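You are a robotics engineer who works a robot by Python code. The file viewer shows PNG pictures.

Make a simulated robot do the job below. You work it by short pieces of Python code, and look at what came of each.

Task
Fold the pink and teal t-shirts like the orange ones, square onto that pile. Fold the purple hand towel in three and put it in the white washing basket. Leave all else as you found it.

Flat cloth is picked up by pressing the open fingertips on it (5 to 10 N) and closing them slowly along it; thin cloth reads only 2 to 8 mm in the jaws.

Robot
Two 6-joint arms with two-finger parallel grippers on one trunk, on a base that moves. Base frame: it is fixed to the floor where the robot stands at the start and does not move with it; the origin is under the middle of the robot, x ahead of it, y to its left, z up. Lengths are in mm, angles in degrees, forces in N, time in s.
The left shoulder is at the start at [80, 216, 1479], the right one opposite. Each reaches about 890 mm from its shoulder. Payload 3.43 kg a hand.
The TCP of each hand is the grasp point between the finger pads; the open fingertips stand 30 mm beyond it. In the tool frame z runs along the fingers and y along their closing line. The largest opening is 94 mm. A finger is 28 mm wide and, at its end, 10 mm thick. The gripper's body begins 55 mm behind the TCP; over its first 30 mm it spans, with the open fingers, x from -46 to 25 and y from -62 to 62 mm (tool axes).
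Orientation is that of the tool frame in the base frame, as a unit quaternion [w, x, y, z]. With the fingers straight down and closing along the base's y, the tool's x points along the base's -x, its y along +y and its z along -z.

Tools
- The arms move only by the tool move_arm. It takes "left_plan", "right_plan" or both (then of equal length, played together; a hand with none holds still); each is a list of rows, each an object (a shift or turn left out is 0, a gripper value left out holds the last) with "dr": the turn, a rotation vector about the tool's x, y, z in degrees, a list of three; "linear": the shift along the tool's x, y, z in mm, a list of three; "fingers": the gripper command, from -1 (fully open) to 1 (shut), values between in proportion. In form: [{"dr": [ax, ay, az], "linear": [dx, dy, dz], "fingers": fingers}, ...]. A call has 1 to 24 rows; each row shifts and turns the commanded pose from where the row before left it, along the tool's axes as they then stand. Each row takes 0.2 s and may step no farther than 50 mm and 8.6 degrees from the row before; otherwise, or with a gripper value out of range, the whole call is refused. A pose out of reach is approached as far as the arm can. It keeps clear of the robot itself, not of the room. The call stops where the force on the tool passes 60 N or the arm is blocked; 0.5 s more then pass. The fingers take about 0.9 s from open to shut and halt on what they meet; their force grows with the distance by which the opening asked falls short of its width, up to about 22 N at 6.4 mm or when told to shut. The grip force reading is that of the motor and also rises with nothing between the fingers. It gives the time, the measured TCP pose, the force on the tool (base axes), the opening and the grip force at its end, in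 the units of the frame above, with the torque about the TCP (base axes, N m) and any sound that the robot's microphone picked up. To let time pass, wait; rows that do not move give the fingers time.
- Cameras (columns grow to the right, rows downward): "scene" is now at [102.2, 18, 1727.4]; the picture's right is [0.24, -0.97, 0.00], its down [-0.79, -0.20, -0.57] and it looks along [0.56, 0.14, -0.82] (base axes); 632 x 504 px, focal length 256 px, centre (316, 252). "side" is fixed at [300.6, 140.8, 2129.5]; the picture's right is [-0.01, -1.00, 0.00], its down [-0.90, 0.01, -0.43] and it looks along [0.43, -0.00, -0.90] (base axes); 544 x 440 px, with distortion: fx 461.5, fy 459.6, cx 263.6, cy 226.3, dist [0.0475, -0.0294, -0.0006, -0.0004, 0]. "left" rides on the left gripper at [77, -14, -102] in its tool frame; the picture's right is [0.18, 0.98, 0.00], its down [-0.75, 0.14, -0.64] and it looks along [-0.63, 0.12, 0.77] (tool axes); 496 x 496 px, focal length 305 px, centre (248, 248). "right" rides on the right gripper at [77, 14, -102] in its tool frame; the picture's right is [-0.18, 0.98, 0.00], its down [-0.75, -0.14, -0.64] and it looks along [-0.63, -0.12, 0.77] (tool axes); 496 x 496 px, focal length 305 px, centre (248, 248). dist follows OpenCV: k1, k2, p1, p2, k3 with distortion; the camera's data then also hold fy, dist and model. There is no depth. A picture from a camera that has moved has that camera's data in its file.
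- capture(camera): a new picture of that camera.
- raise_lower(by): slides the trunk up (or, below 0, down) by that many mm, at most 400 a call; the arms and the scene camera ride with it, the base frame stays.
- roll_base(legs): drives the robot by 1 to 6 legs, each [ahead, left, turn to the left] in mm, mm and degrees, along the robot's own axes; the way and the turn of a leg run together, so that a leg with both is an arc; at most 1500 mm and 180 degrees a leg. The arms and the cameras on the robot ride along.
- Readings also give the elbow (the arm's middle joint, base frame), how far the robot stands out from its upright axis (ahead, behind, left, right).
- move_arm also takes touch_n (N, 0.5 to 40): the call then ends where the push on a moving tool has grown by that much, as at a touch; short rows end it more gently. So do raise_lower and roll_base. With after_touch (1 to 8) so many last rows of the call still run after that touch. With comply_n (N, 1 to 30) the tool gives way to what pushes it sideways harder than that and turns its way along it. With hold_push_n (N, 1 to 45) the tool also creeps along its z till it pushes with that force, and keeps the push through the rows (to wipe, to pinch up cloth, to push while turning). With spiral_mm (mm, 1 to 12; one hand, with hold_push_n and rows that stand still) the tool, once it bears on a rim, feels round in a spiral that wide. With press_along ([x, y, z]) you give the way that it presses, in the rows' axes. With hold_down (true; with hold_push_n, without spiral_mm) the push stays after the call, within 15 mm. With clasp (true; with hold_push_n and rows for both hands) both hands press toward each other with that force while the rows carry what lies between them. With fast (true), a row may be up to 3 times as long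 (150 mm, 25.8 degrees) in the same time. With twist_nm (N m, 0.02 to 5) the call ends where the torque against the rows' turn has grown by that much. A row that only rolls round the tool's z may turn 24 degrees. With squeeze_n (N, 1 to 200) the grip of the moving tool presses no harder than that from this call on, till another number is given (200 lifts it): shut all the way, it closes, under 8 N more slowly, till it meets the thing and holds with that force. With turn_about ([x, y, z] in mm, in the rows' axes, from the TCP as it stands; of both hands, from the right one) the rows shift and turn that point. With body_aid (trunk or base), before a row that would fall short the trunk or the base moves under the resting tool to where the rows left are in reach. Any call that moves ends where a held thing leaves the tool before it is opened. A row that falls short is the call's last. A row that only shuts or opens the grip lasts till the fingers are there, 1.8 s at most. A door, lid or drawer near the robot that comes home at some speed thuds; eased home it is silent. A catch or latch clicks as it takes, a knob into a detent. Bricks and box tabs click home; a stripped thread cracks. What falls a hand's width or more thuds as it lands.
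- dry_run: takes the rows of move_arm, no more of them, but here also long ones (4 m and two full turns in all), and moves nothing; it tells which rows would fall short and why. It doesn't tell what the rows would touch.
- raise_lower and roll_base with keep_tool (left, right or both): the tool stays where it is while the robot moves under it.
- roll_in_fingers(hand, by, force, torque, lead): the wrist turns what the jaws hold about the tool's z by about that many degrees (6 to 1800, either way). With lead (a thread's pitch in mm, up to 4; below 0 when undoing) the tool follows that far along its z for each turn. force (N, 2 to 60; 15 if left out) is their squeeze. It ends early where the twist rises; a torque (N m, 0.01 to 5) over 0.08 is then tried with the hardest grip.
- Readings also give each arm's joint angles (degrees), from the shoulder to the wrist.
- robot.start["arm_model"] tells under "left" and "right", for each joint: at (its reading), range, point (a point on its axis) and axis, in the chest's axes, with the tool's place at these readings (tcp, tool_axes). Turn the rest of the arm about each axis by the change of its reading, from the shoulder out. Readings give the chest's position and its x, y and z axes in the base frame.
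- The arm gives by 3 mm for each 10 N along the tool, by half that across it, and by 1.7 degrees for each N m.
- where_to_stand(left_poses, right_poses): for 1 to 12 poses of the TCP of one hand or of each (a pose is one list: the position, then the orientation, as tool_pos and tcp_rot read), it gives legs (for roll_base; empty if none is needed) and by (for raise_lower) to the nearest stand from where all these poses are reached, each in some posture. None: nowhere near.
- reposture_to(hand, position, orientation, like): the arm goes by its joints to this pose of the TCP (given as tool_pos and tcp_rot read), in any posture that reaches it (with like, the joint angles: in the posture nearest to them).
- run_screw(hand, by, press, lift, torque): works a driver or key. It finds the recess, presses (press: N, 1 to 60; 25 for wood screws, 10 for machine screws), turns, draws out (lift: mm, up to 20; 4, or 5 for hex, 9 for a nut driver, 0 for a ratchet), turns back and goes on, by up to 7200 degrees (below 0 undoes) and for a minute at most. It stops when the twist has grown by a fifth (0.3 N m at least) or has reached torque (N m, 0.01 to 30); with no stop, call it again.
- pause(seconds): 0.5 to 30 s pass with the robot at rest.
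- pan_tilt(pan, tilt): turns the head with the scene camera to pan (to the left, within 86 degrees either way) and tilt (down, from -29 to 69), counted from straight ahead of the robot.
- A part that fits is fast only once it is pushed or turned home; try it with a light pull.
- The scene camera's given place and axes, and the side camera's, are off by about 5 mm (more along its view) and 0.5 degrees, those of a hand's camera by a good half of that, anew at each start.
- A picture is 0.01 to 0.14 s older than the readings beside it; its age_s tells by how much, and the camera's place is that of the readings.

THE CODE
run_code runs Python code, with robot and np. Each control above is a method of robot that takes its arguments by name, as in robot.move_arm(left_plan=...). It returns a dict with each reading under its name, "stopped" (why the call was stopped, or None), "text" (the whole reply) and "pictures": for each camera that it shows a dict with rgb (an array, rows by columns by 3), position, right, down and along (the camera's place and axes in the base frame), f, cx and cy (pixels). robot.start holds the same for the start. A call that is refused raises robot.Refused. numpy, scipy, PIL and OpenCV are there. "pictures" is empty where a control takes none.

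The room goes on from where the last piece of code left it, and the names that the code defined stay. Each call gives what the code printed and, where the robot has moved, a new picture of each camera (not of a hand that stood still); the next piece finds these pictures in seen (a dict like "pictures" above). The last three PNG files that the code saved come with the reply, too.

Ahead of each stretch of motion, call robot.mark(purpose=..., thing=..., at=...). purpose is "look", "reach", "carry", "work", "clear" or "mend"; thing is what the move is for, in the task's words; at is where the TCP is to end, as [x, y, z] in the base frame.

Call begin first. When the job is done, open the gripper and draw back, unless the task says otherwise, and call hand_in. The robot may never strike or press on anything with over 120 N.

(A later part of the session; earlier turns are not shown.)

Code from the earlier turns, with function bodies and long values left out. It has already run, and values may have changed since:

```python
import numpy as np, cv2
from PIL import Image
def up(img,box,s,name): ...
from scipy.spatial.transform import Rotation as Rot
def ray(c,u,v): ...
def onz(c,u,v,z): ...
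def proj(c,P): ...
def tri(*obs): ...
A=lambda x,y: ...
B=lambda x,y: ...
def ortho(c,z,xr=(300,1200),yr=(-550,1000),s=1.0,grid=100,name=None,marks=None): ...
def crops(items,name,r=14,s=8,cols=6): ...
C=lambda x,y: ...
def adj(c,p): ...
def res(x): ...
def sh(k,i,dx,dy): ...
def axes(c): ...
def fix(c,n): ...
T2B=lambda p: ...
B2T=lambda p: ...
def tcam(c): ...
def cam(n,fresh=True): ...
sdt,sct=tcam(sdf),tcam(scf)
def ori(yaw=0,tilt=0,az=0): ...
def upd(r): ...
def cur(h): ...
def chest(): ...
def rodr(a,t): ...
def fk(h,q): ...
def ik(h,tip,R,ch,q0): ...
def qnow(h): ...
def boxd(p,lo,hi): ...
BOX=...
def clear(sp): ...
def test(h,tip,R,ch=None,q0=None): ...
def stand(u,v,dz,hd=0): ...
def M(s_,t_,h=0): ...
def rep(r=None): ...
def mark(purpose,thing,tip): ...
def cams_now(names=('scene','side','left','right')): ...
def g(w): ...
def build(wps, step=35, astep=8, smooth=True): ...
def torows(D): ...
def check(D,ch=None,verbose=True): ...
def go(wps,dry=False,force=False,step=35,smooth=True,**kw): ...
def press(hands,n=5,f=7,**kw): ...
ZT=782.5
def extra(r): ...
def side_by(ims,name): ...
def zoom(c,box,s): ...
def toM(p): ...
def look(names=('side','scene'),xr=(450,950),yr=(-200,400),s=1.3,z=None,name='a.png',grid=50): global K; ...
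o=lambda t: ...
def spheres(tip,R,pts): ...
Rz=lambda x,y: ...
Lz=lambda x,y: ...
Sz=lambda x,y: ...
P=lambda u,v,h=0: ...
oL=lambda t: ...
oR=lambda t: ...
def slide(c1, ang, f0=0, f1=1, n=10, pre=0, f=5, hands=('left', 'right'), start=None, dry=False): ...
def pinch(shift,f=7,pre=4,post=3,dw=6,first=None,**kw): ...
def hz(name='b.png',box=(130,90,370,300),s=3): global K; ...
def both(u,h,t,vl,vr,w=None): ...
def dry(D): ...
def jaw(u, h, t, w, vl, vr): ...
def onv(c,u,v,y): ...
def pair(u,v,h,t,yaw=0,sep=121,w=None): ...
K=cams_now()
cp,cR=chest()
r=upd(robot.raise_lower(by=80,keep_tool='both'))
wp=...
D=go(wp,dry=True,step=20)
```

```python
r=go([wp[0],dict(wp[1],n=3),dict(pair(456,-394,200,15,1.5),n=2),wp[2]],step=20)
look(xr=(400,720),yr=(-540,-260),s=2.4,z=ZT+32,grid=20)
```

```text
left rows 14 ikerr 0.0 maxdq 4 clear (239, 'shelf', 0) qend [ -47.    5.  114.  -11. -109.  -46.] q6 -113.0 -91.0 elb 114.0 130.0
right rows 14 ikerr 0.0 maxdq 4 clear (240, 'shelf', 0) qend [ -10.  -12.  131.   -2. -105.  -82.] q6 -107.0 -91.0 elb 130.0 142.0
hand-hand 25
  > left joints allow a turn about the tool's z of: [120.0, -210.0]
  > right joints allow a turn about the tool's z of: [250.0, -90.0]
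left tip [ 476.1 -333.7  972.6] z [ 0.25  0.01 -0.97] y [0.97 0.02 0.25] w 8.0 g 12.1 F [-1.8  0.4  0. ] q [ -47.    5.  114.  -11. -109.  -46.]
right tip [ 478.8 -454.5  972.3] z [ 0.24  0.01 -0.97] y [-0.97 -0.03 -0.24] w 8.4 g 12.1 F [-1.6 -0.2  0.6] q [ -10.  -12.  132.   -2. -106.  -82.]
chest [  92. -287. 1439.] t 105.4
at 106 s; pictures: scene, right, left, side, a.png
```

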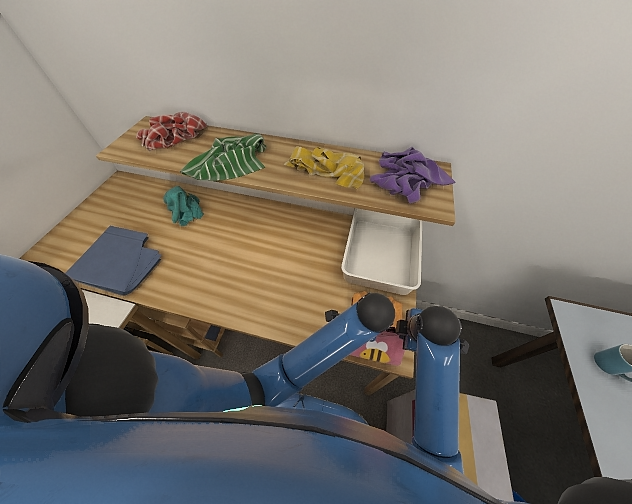

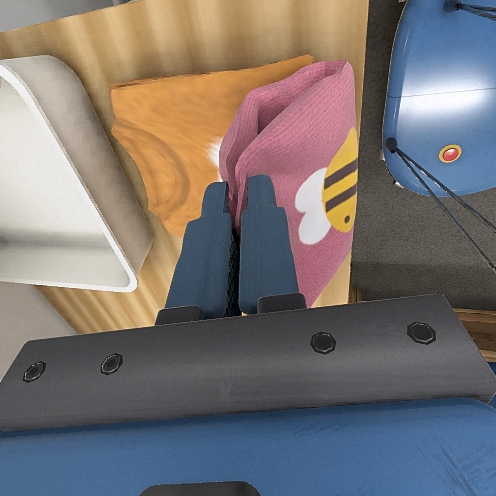

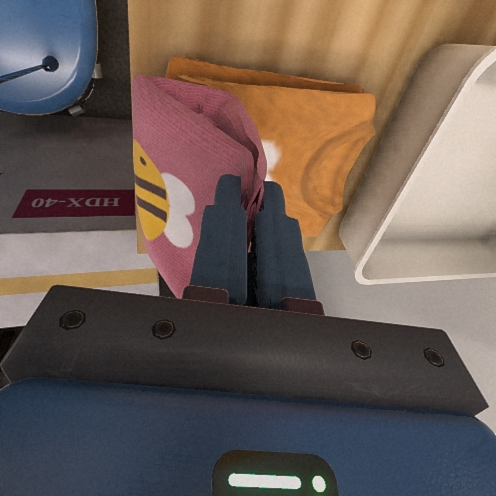

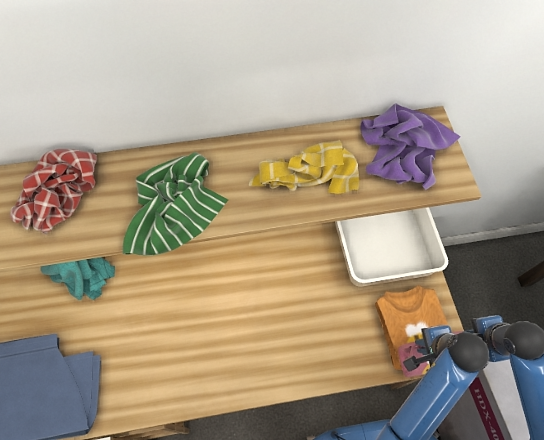

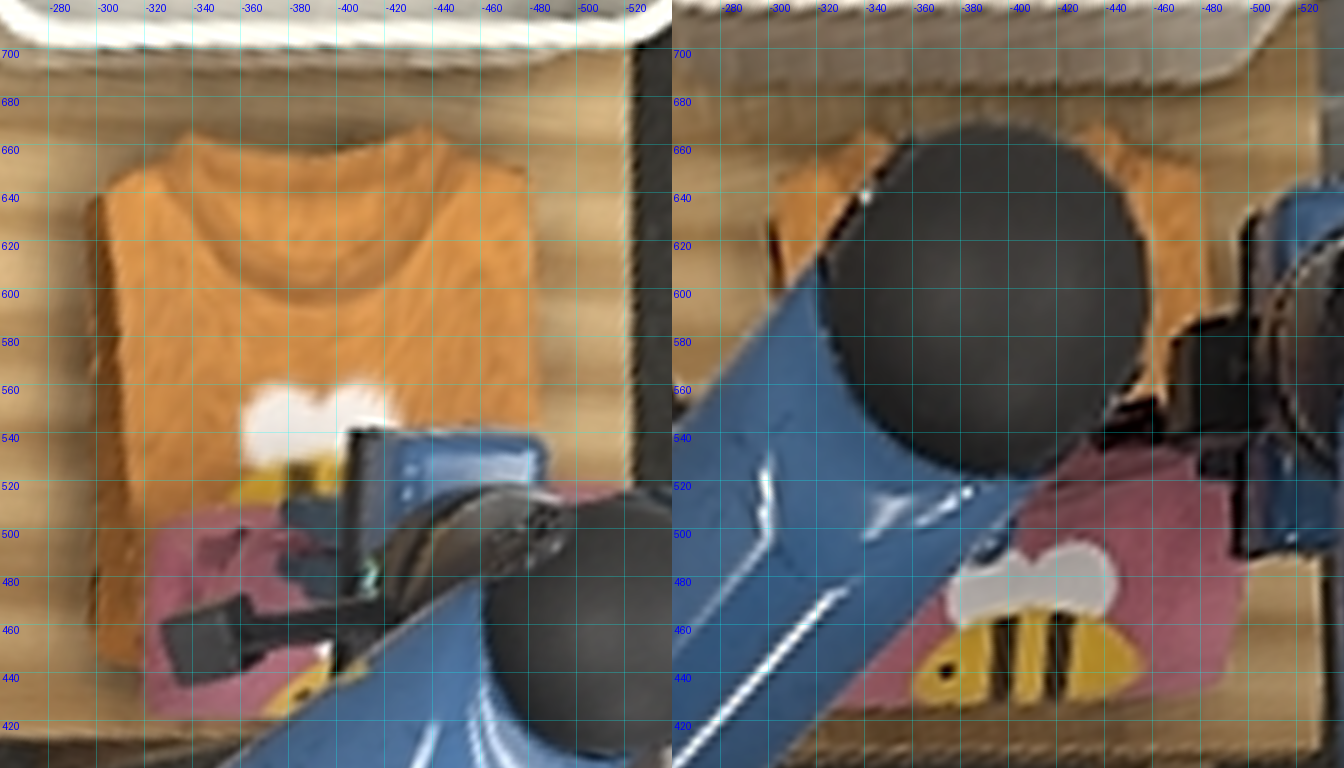

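```python
r=go([pair(520,-392,176,10,1.5),pair(570,-391,128,4,1.5),pair(606,-390,80,-2,1.5),pair(618,-390,58,-7,1.5)],step=16)
look(xr=(400,720),yr=(-540,-260),s=2.4,z=ZT+45,grid=20)
```

```text
left rows 14 ikerr 0.0 maxdq 9 clear (36, 'basket', 14) qend [-29.  34.  48.   4. -87. -60.] q6 -109.0 -87.0 elb 48.0 114.0
right rows 14 ikerr 0.0 maxdq 7 clear (35, 'basket', 14) qend [ -6.  20.  69.   1. -97. -85.] q6 -108.0 -97.0 elb 69.0 132.0
hand-hand 25
  > left joints allow a turn about the tool's z of: [110.0, -230.0]
  > right joints allow a turn about the tool's z of: [250.0, -80.0]
left tip [ 617.2 -330.5  840.4] z [-0.13 -0.   -0.99] y [ 0.99  0.02 -0.13] w 8.4 g 12.6 F [-3.   0.4  6. ] q [-29.  34.  47.   4. -87. -60.]
right tip [ 620.3 -450.8  841.1] z [-0.12 -0.01 -0.99] y [-0.99 -0.03  0.12] w 8.8 g 12.9 F [0.1 0.9 3.4] q [ -6.  20.  70.   0. -97. -85.]
chest [  92. -287. 1439.] t 112.5
at 113 s; pictures: scene, right, left, side, a.png
```

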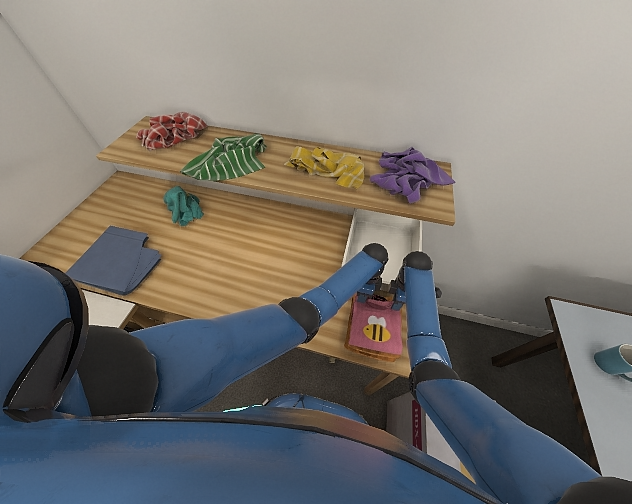

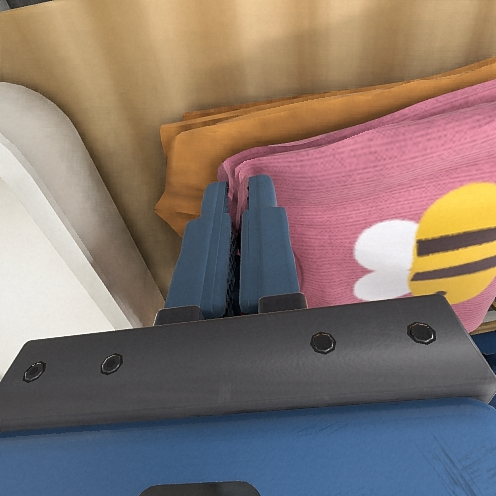

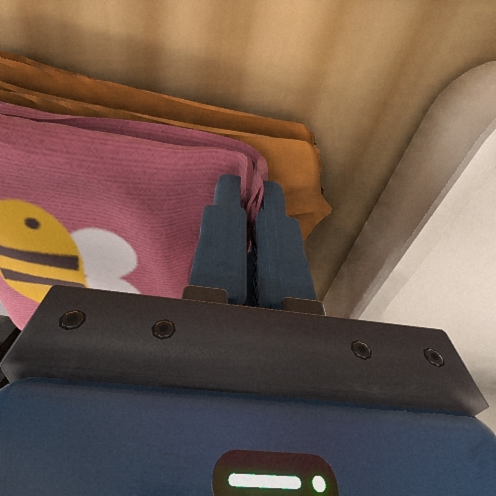

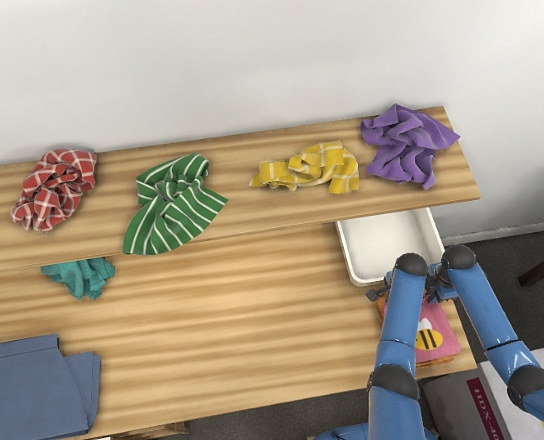

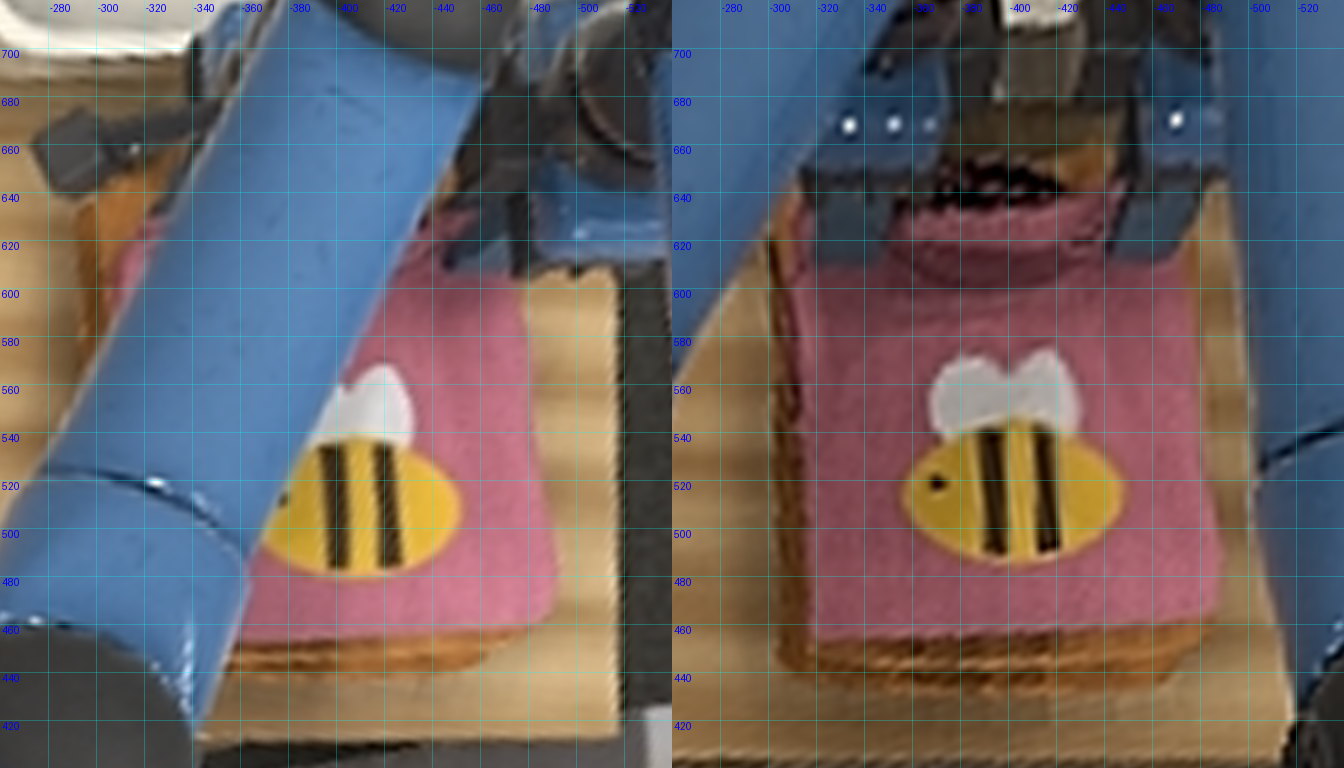

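```python
Kb=K
side_by([zoom(sdt,(325,195,460,300),5),zoom(sct,(375,190,470,285),6)],'a.png')
r1=tri((sct,*A(1195,503)[1:]),(sdt,*B(1332,570)[1:]));r2=tri((sct,*A(995,490)[1:]),(sdt,*B(1075,608)[1:]))
print(r1,r2)
side_by([ortho(c,ZT+105,xr=(640,1080),yr=(-560,-200),s=1.4,grid=20) for c in(sdt,sct,K['scene'])],'b.png')
```

```text
(array([ 681.5, -497.5,  883.7]), [1.3, 1.3]) (array([ 691.3, -251.5,  858.8]), [1.1, 1.1])
at 113 s; pictures: a.png, b.png
```

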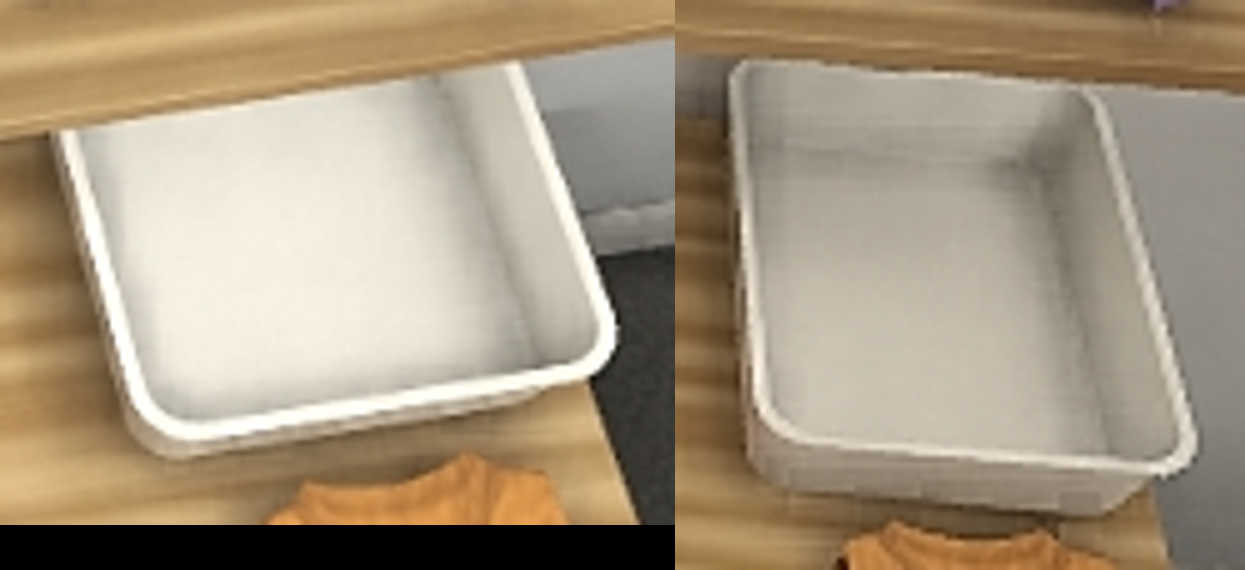

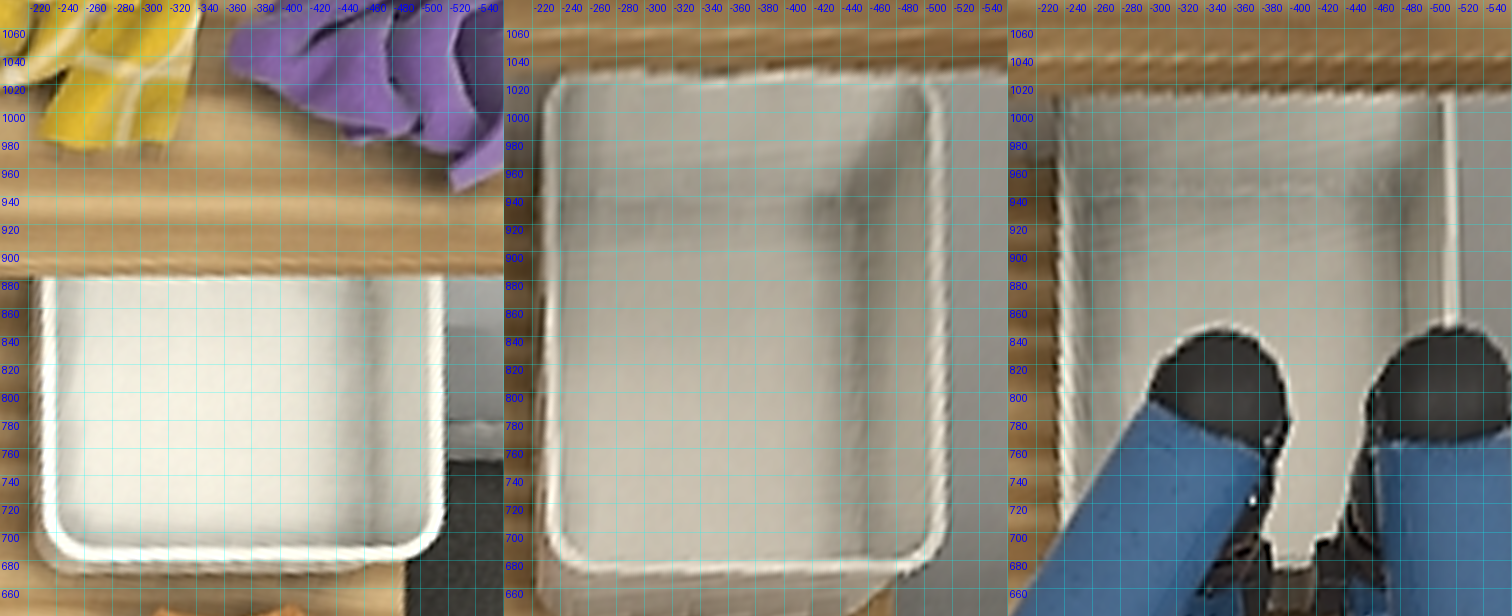

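```python
BOX['basket']=([682,-522,ZT],[1042,-230,ZT+101])
mark('clear','pink t-shirt',P(600,-390,150))
r=go([pair(622,-390,59,-6,1.5,w=28),dict(pair(628,-390,60,-3,1.5,w=28),n=2),pair(639,-390,64,0,1.5,w=28),pair(640,-390,100,4,1.5,w=28),pair(622,-386,135,12,1.5,sep=150,w=30)],step=16)
look(xr=(400,720),yr=(-540,-260),s=2.4,z=ZT+50,grid=20)
```

```text
left rows 10 ikerr 0.0 maxdq 7 clear (26, 'basket', 0) qend [-31.  19.  85.  -6. -94. -58.] q6 -94.0 -84.0 elb 47.0 85.0
right rows 10 ikerr 0.0 maxdq 5 clear (27, 'basket', 0) qend [ -5.   9.  99.  -1. -96. -86.] q6 -97.0 -92.0 elb 69.0 99.0
hand-hand 24
  > left joints allow a turn about the tool's z of: [110.0, -230.0]
  > right joints allow a turn about the tool's z of: [250.0, -80.0]
left tip [ 619.1 -310.5  916.5] z [ 0.21  0.01 -0.98] y [0.98 0.03 0.21] w 28.3 g 0.0 F [-0.7 -0.8  1.5] q [-32.  18.  85.  -7. -94. -58.]
right tip [ 623.6 -461.3  916.5] z [ 0.2   0.01 -0.98] y [-0.98 -0.02 -0.21] w 30.8 g 0.1 F [-0.3 -1.1  0. ] q [ -5.   8.  99.  -1. -96. -86.]
chest [  92. -287. 1439.] t 116.1
at 116 s; pictures: scene, right, left, side, a.png
```

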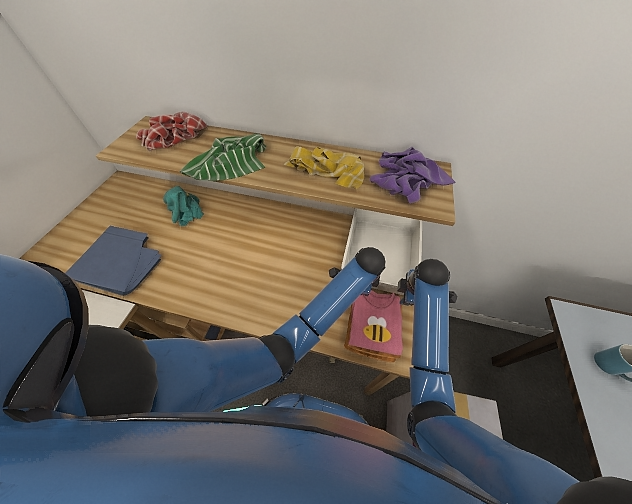

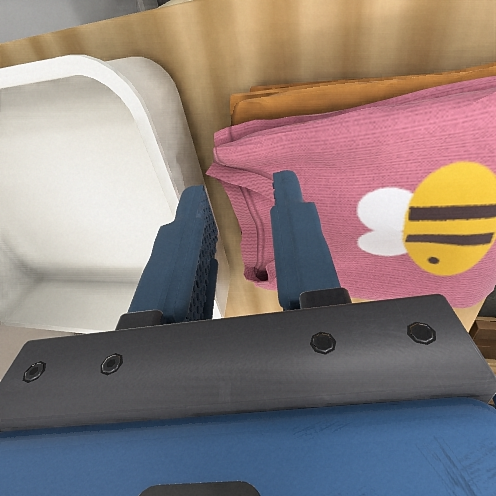

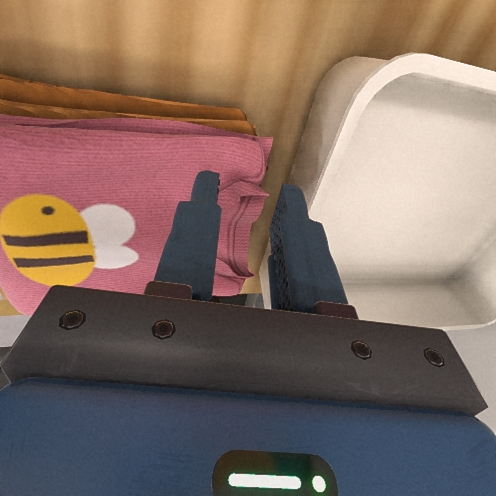

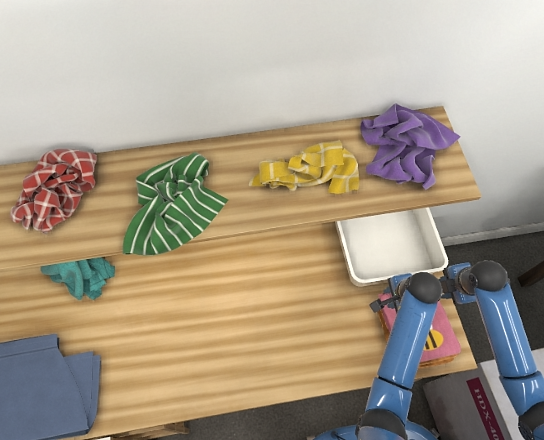

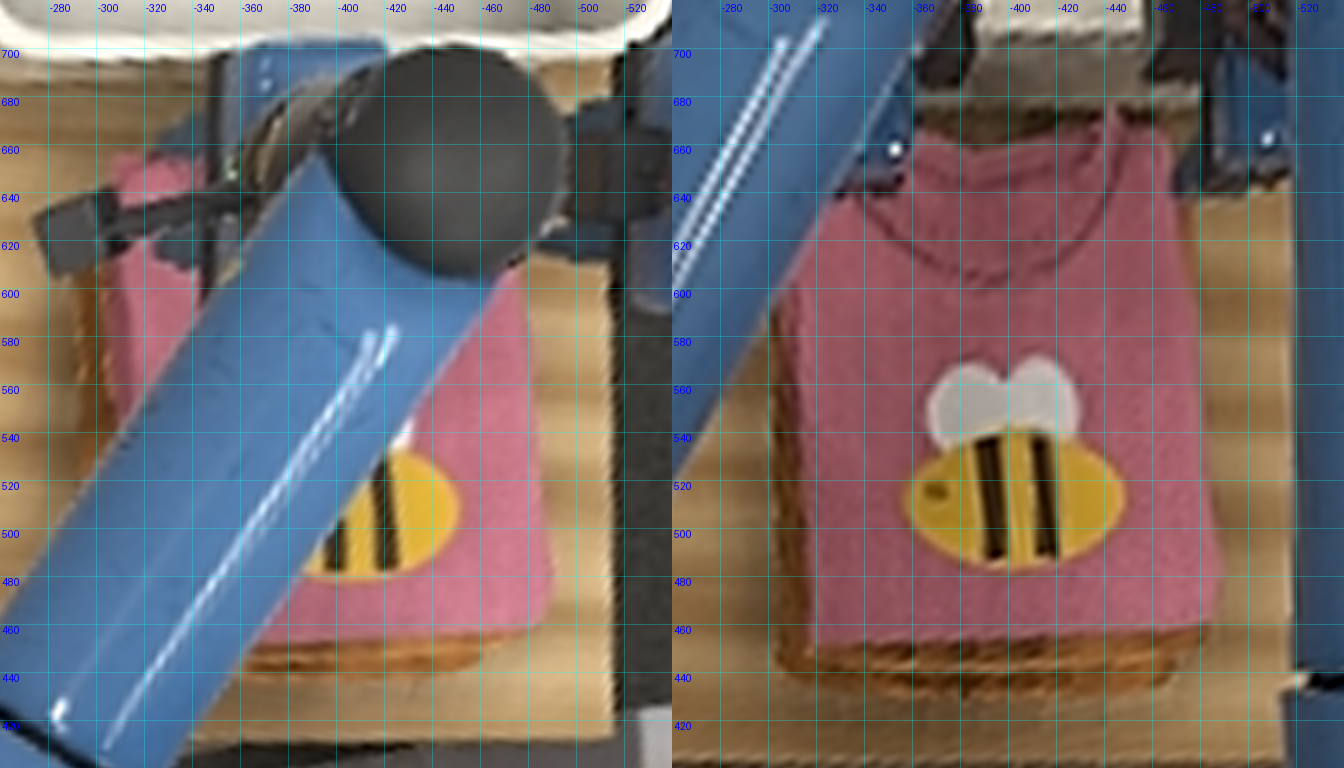

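```python
print('side table corner',tri((sct,*A(410,662)[1:]),(sdt,*B(330,1072)[1:])))
mark('reach','teal t-shirt',P(820,560,60))
r=upd(robot.roll_base(legs=[[64,452,0]]));extra(r)
r=upd(robot.raise_lower(by=-80,keep_tool='both'));extra(r);rep(r)
K=cams_now()
side_by([ortho(K[n],ZT+25,xr=(740,1060),yr=(420,780),s=2.1,grid=50) for n in('side','scene')],'a.png')
```

```text
side table corner (array([407.3, 483. , 774.4]), [0.3, 0.3])
left tip [682.1 133.2 916.5] z [ 0.21  0.01 -0.98] y [0.98 0.02 0.21] w 28.3 g 0.0 F [-1.6  0.4 -1.1] q [ -31.   21.   96.   -7. -107.  -60.]
right tip [686.2 -17.  917.5] z [ 0.21  0.01 -0.98] y [-0.98 -0.02 -0.21] w 30.8 g 0.1 F [0.1 0.2 0.7] q [  -5.   12.  109.   -1. -110.  -86.]
chest [ 155.  159. 1358.] t 120.7
at 121 s; pictures: scene, right, left, side, a.png
```

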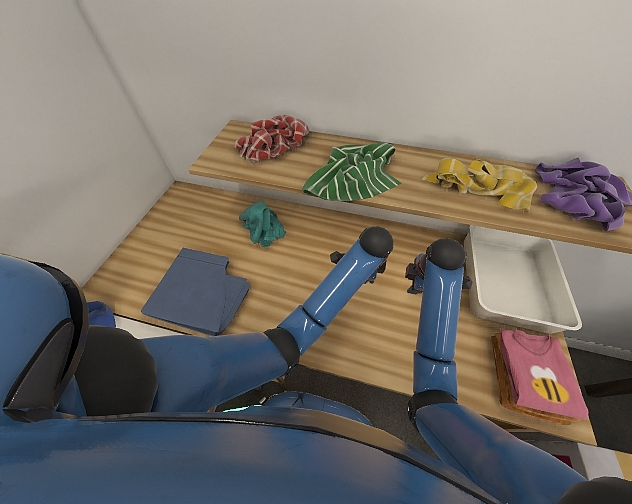

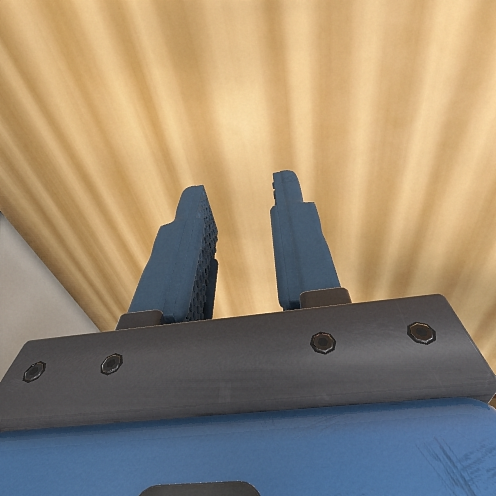

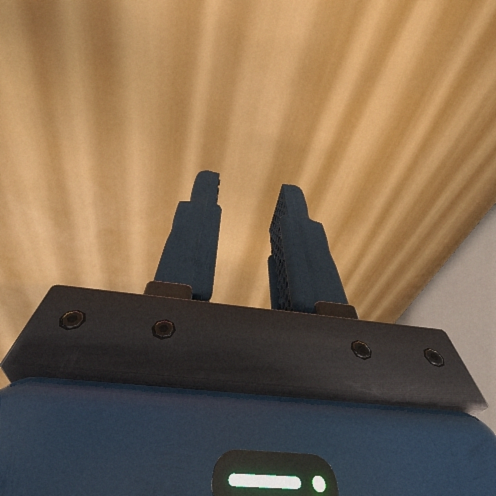

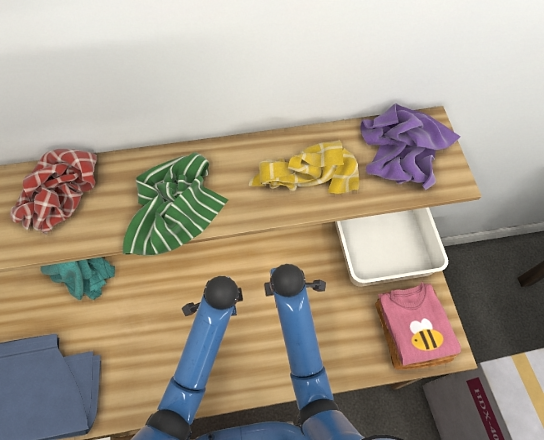

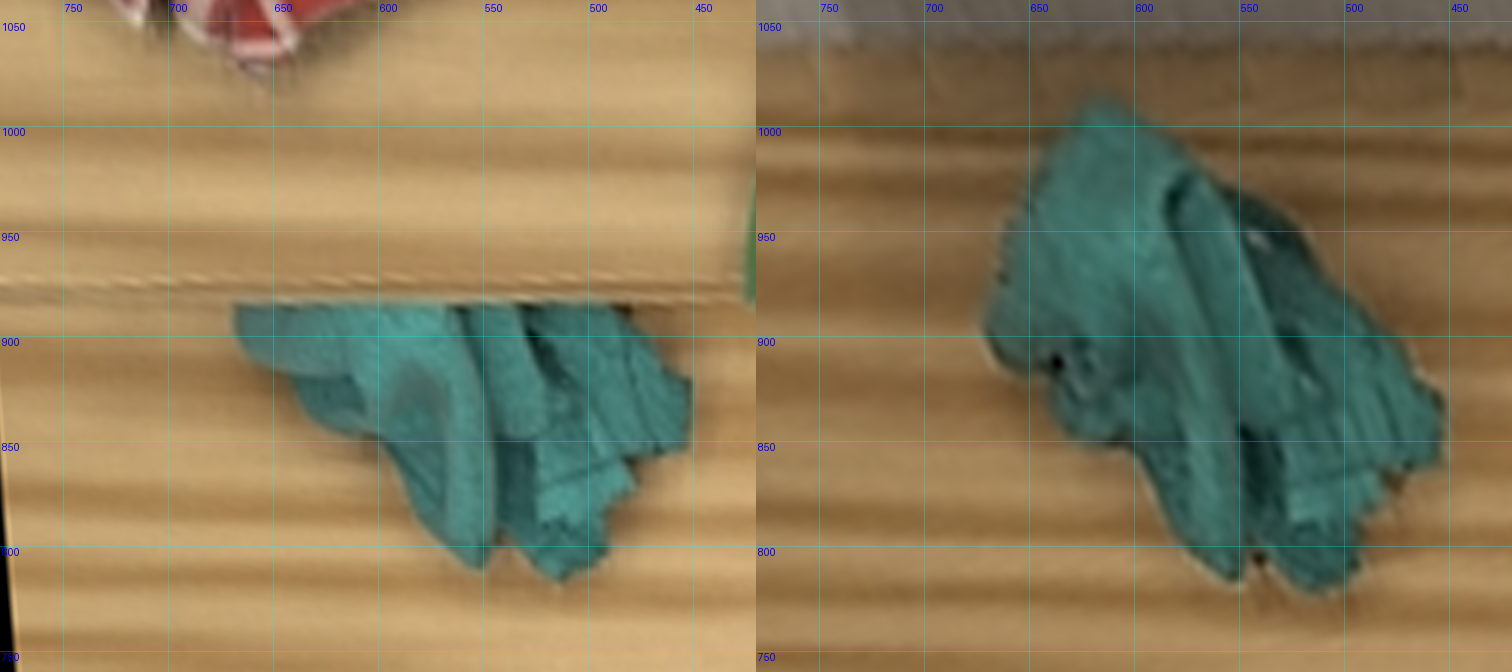

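```python
r=go([dict(left=(P(690,330,140),ori(-35,14,10),70)),dict(left=(P(730,480,135),ori(18,16,18),94))],step=40)
K=cams_now()
zoom(K['left'],(60,40,440,320),3.6).save('a.png')
```

```text
left rows 14 ikerr 0.0 maxdq 6 clear (59, 'shelf', 14) qend [  11.   18.  101.   -2. -103.    6.] q6 -109.0 -103.0 elb 96.0 110.0
hand-hand 54
  > left joints allow a turn about the tool's z of: [170.0, -160.0]
left tip [729.2 481.  917.6] z [ 0.26  0.08 -0.96] y [-0.31  0.95 -0.  ] w 94.1 g 0.1 F [-1.9 -0.6 -0.5] q [  11.   18.  101.   -2. -103.    6.]
right tip [686.3 -17.  916.6] z [ 0.2   0.   -0.98] y [-0.98 -0.02 -0.2 ] w 30.8 g 0.0 F [ 1.5 -0.   1. ] q [  -5.   12.  109.   -1. -110.  -86.]
chest [ 155.  160. 1359.] t 123.9
at 124 s; pictures: scene, left, side, a.png
```

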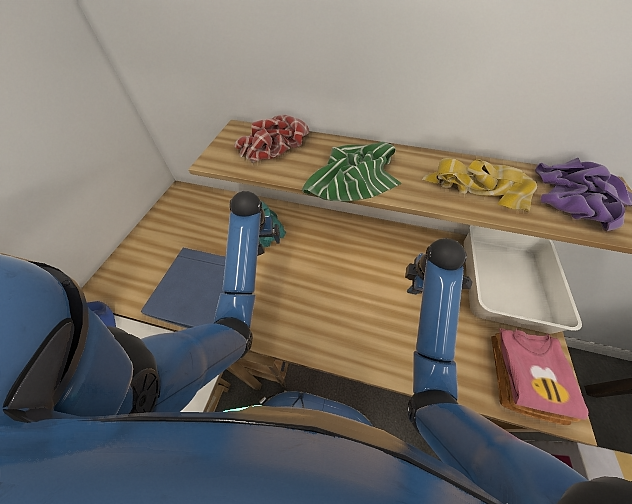

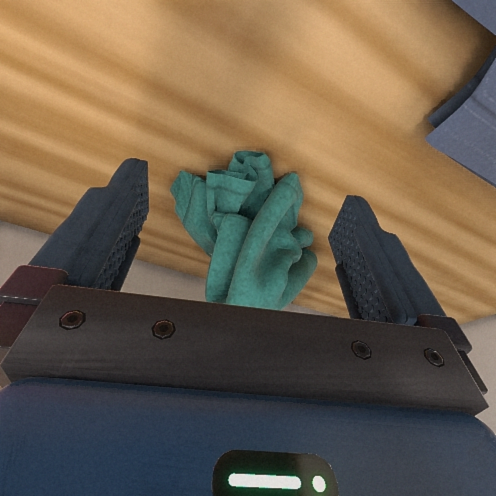

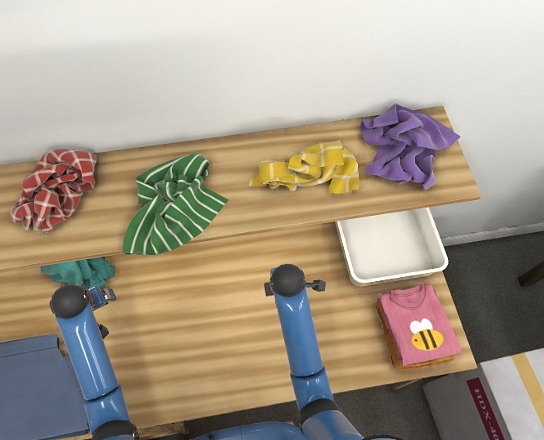

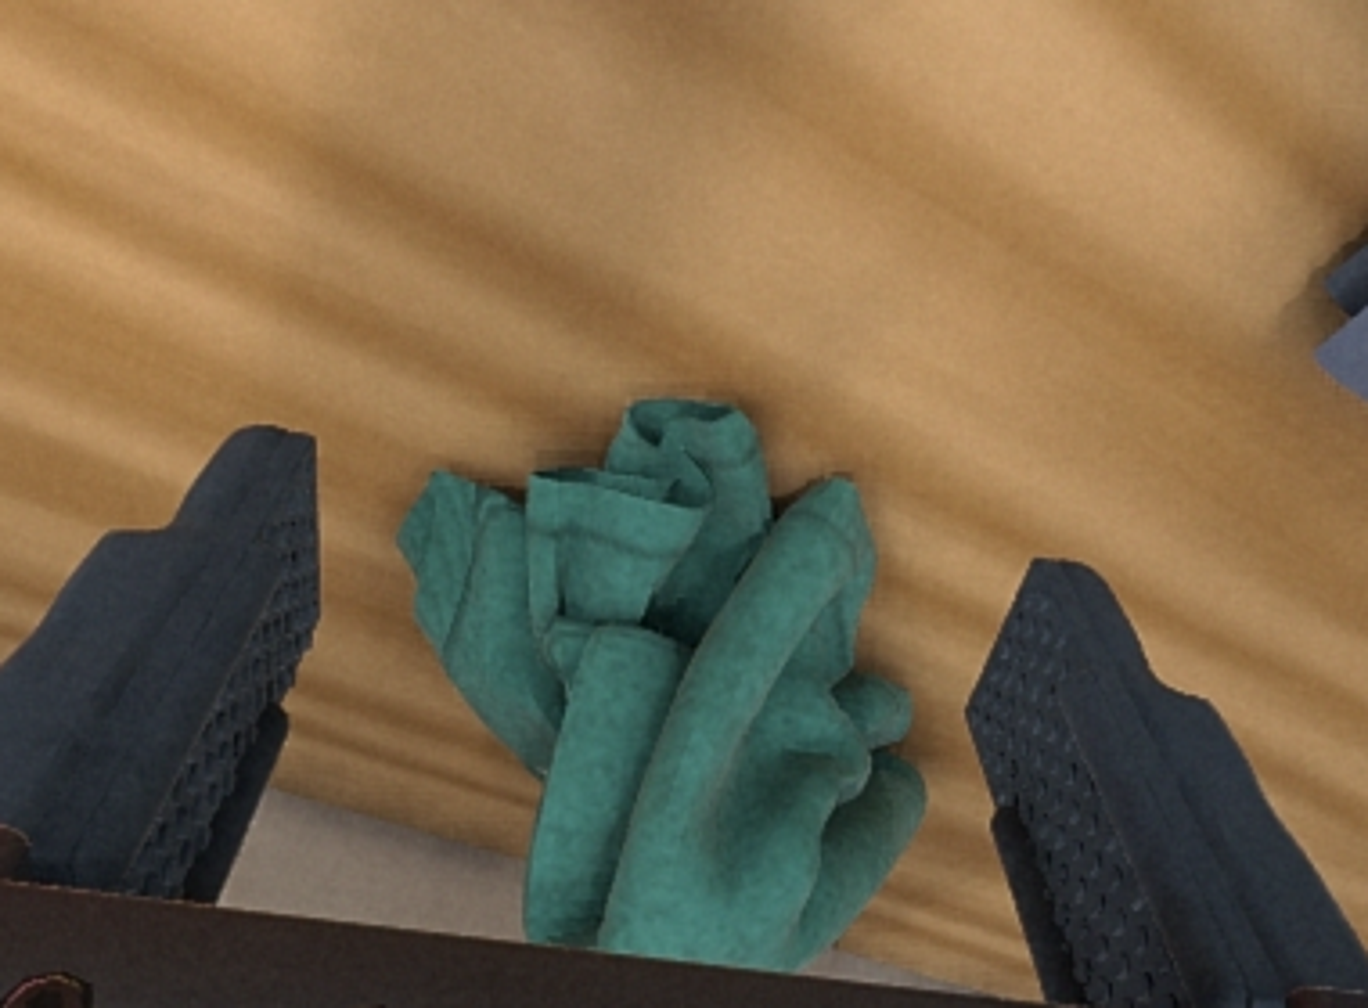

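```python
def avg(n,k=6):
    cs=[robot.capture(camera=n)['pictures'][n] for i in range(k)]
    c=tcam(fix(cs[0],n));c['rgb']=np.mean([x['rgb'] for x in cs],0).round().astype(np.uint8);return c
def enh(im,lo=1,hi=99.5,mask=None):
    a=np.asarray(im).astype(float);gch=a[...,1];m=(a[...,1]>a[...,0]+12) if mask is None else mask
    l,h=np.percentile(gch[m],[lo,hi]);o=np.clip((gch-l)/(h-l),0,1)*255
    out=np.where(m[...,None],o[...,None]*[.8,1,1],a*.8)
    return Image.fromarray(out.astype(np.uint8))
cl=avg('left')
enh(zoom(cl,(160,135,330,315),6)).save('a.png')
```

```text
at 124 s; pictures: a.png
```

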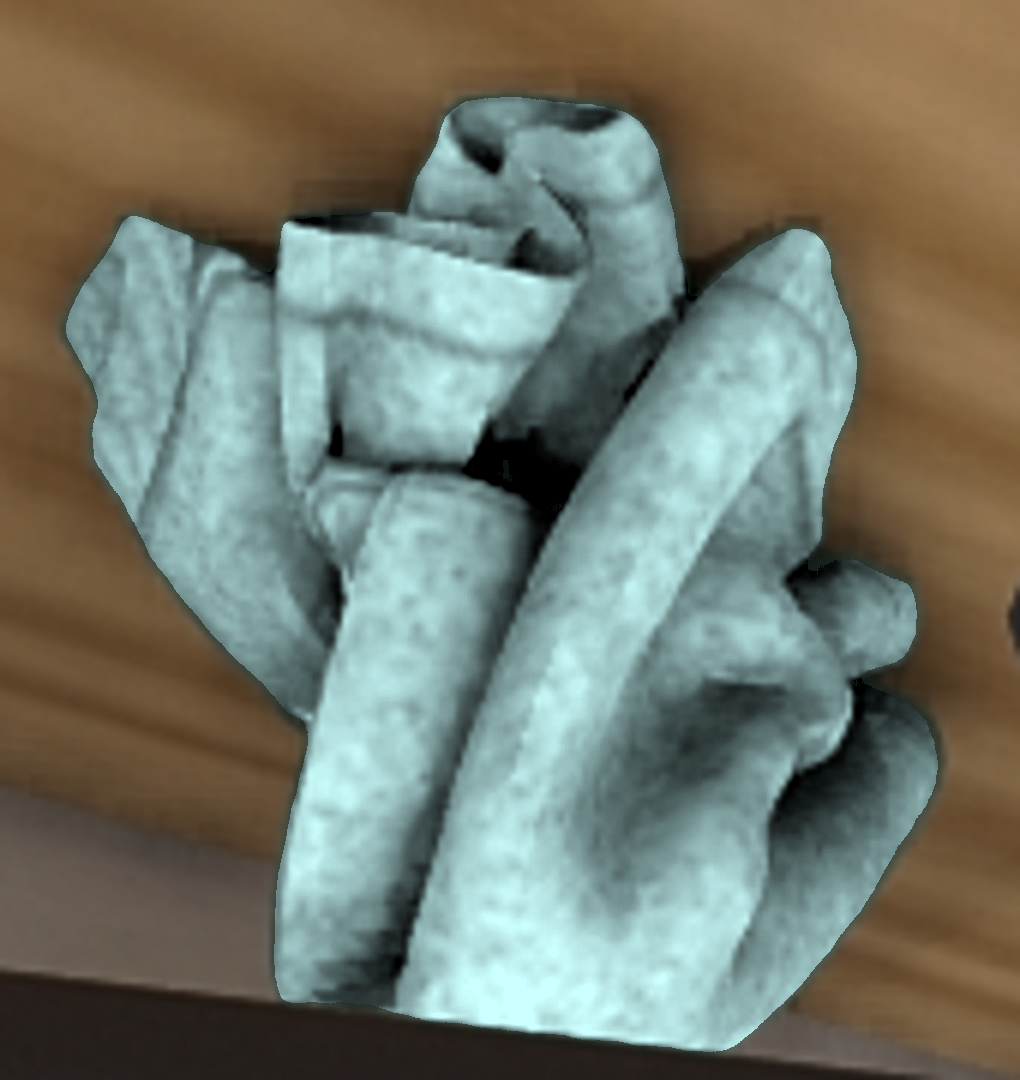

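```python
side_by([ortho(c,ZT+15,xr=(760,900),yr=(440,600),s=4.5,grid=20) for c in(cl,sdt)],'a.png')
E=lambda x,y:(cl,160+(x+.5)/6-.5,135+(y+.5)/6-.5)
for n,p in[('tipR',(630,112)),('tipL',(455,112)),('low corner',(285,225)),('bend',(585,270)),('lobe',(800,232))]:
    print(n,[onz(*E(*p),ZT+h)[:2].round() for h in(0,15,30,45)])
```

```text
tipR [array([793., 525.]), array([783., 519.]), array([773., 514.]), array([762., 508.])]
tipL [array([808., 501.]), array([796., 497.]), array([785., 493.]), array([774., 488.])]
low corner [array([844., 487.]), array([830., 483.]), array([817., 480.]), array([803., 476.])]
bend [array([826., 536.]), array([814., 529.]), array([801., 523.]), array([789., 516.])]
lobe [array([800., 563.]), array([789., 555.]), array([778., 546.]), array([768., 538.])]
at 124 s; pictures: a.png
```

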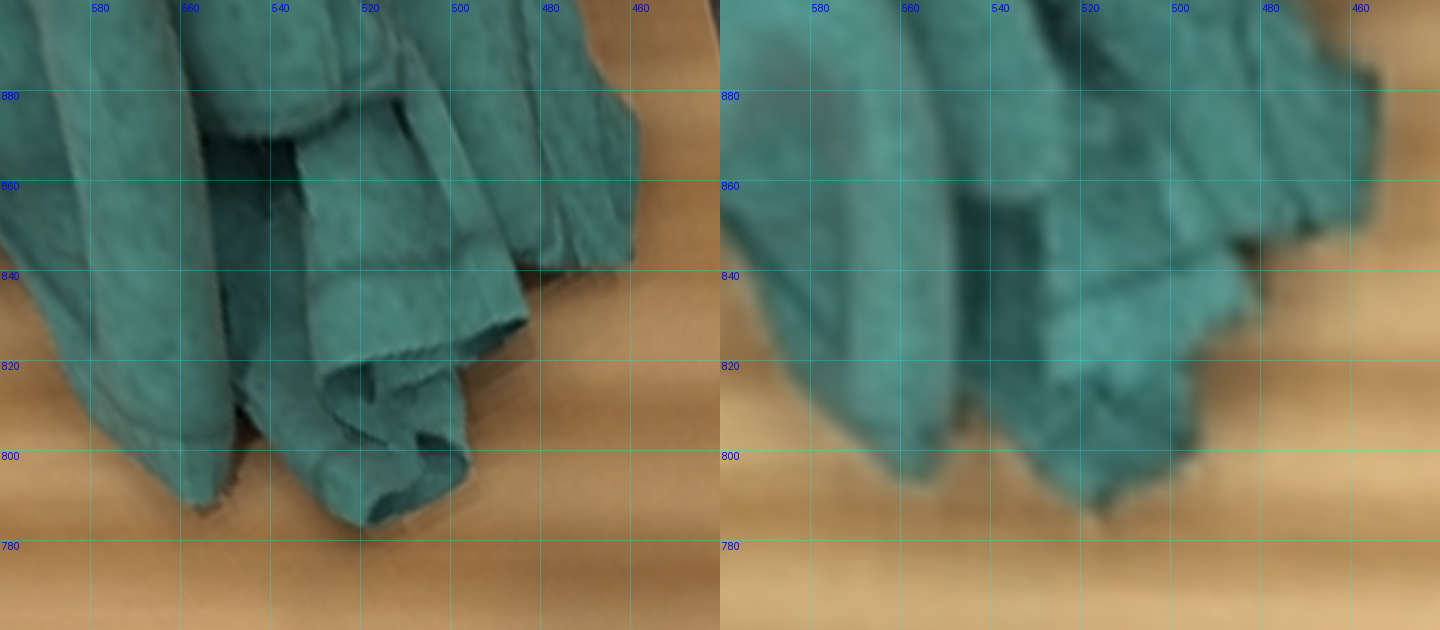

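```python
mark('reach','teal t-shirt',P(800,562,5))
r=go([dict(left=(P(783,552,52),ori(15,17,15),40)),dict(left=(P(800,563,8),ori(15,10,15),38),n=3)],step=30)
K=cams_now();zoom(K['left'],(100,60,400,310),3).save('a.png')
```

```text
left rows 8 ikerr 0.0 maxdq 9 clear (31, 'shelf', 4) qend [ 19.  36.  49.   1. -75.  -4.] q6 -103.0 -75.0 elb 49.0 101.0
hand-hand 349
  > left joints allow a turn about the tool's z of: [160.0, -170.0]
left tip [799.9 562.8 790.3] z [ 0.16  0.04 -0.99] y [-0.26  0.97  0.  ] w 44.1 g 0.1 F [-2.   0.3  0.6] q [ 19.  36.  49.   0. -75.  -4.]
right tip [686.2 -17.2 916.6] z [ 0.2   0.   -0.98] y [-0.98 -0.02 -0.2 ] w 30.8 g 0.0 F [0.8 0.3 0.6] q [  -5.   12.  109.   -1. -110.  -86.]
chest [ 155.  159. 1359.] t 126.1
at 126 s; pictures: scene, left, side, a.png
```

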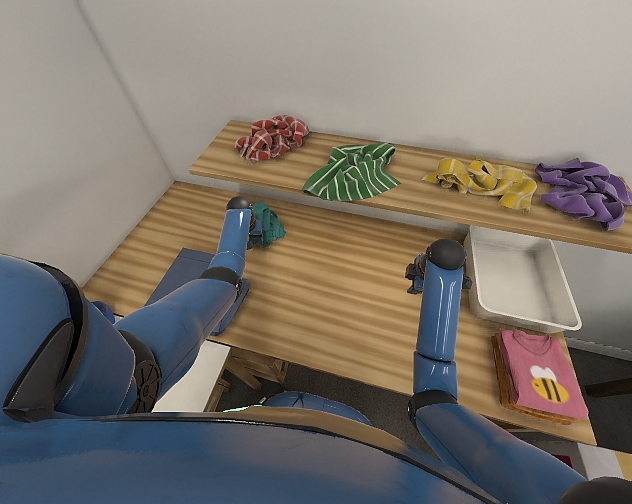

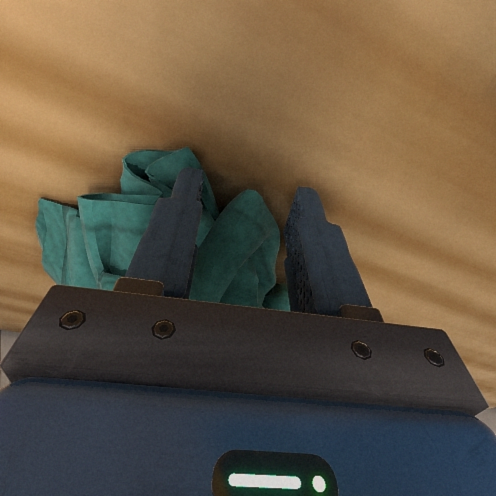

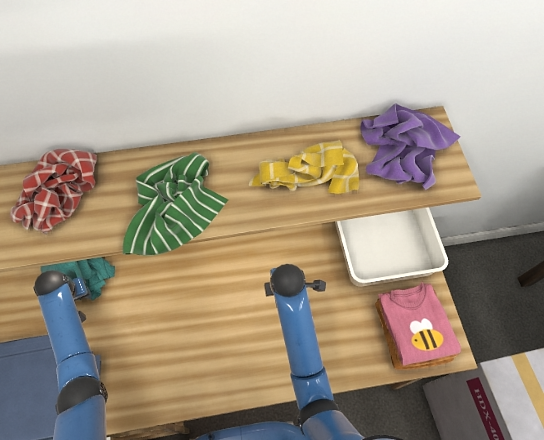

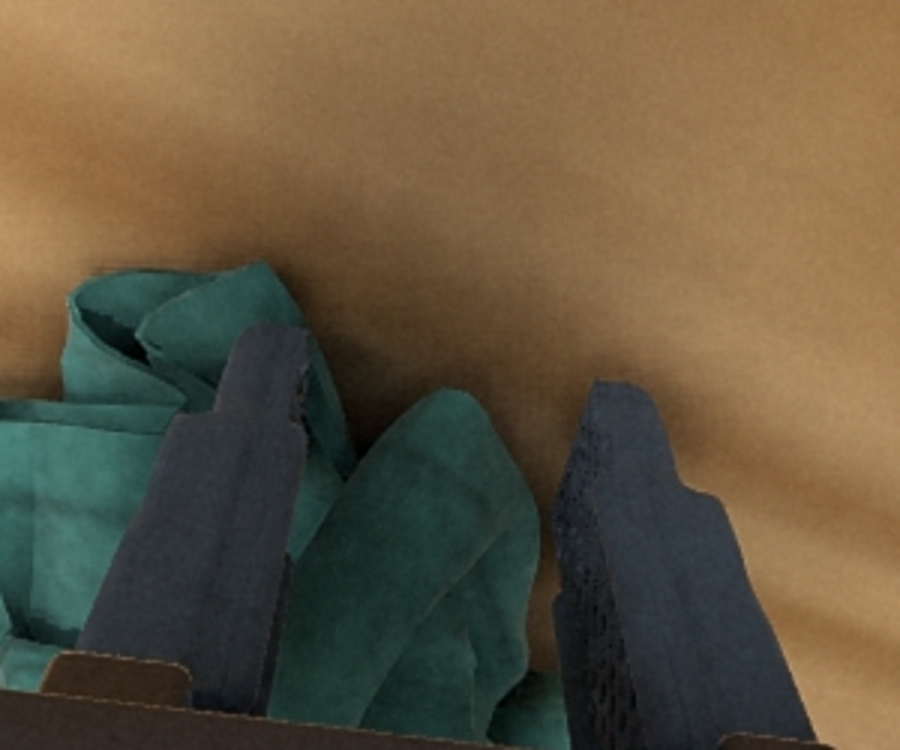

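```python
r=pinch({'left':[0,-4]},pre=5,f=6,first={'left':[4,8,0]},post=4)
K=cams_now();zoom(K['left'],(100,60,400,310),3).save('a.png')
```

```text
> left_mean force: [-0.5, 0.55, 5.79]
  > right_mean force: [0.07, -0.03, 0.38]
left tip [804.6 566.7 784.1] z [ 0.17  0.05 -0.98] y [-0.26  0.97  0.  ] w 7.0 g 11.9 F [-0.6  0.5  6.1] q [ 19.  38.  45.   1. -72.  -4.]
right tip [685.5 -17.5 916.7] z [ 0.2   0.01 -0.98] y [-0.98 -0.02 -0.2 ] w 30.8 g 0.1 F [ 0.1 -0.   0.4] q [  -5.   12.  109.   -1. -110.  -86.]
chest [ 155.  159. 1359.] t 130.8
at 131 s; pictures: scene, left, side, a.png
```

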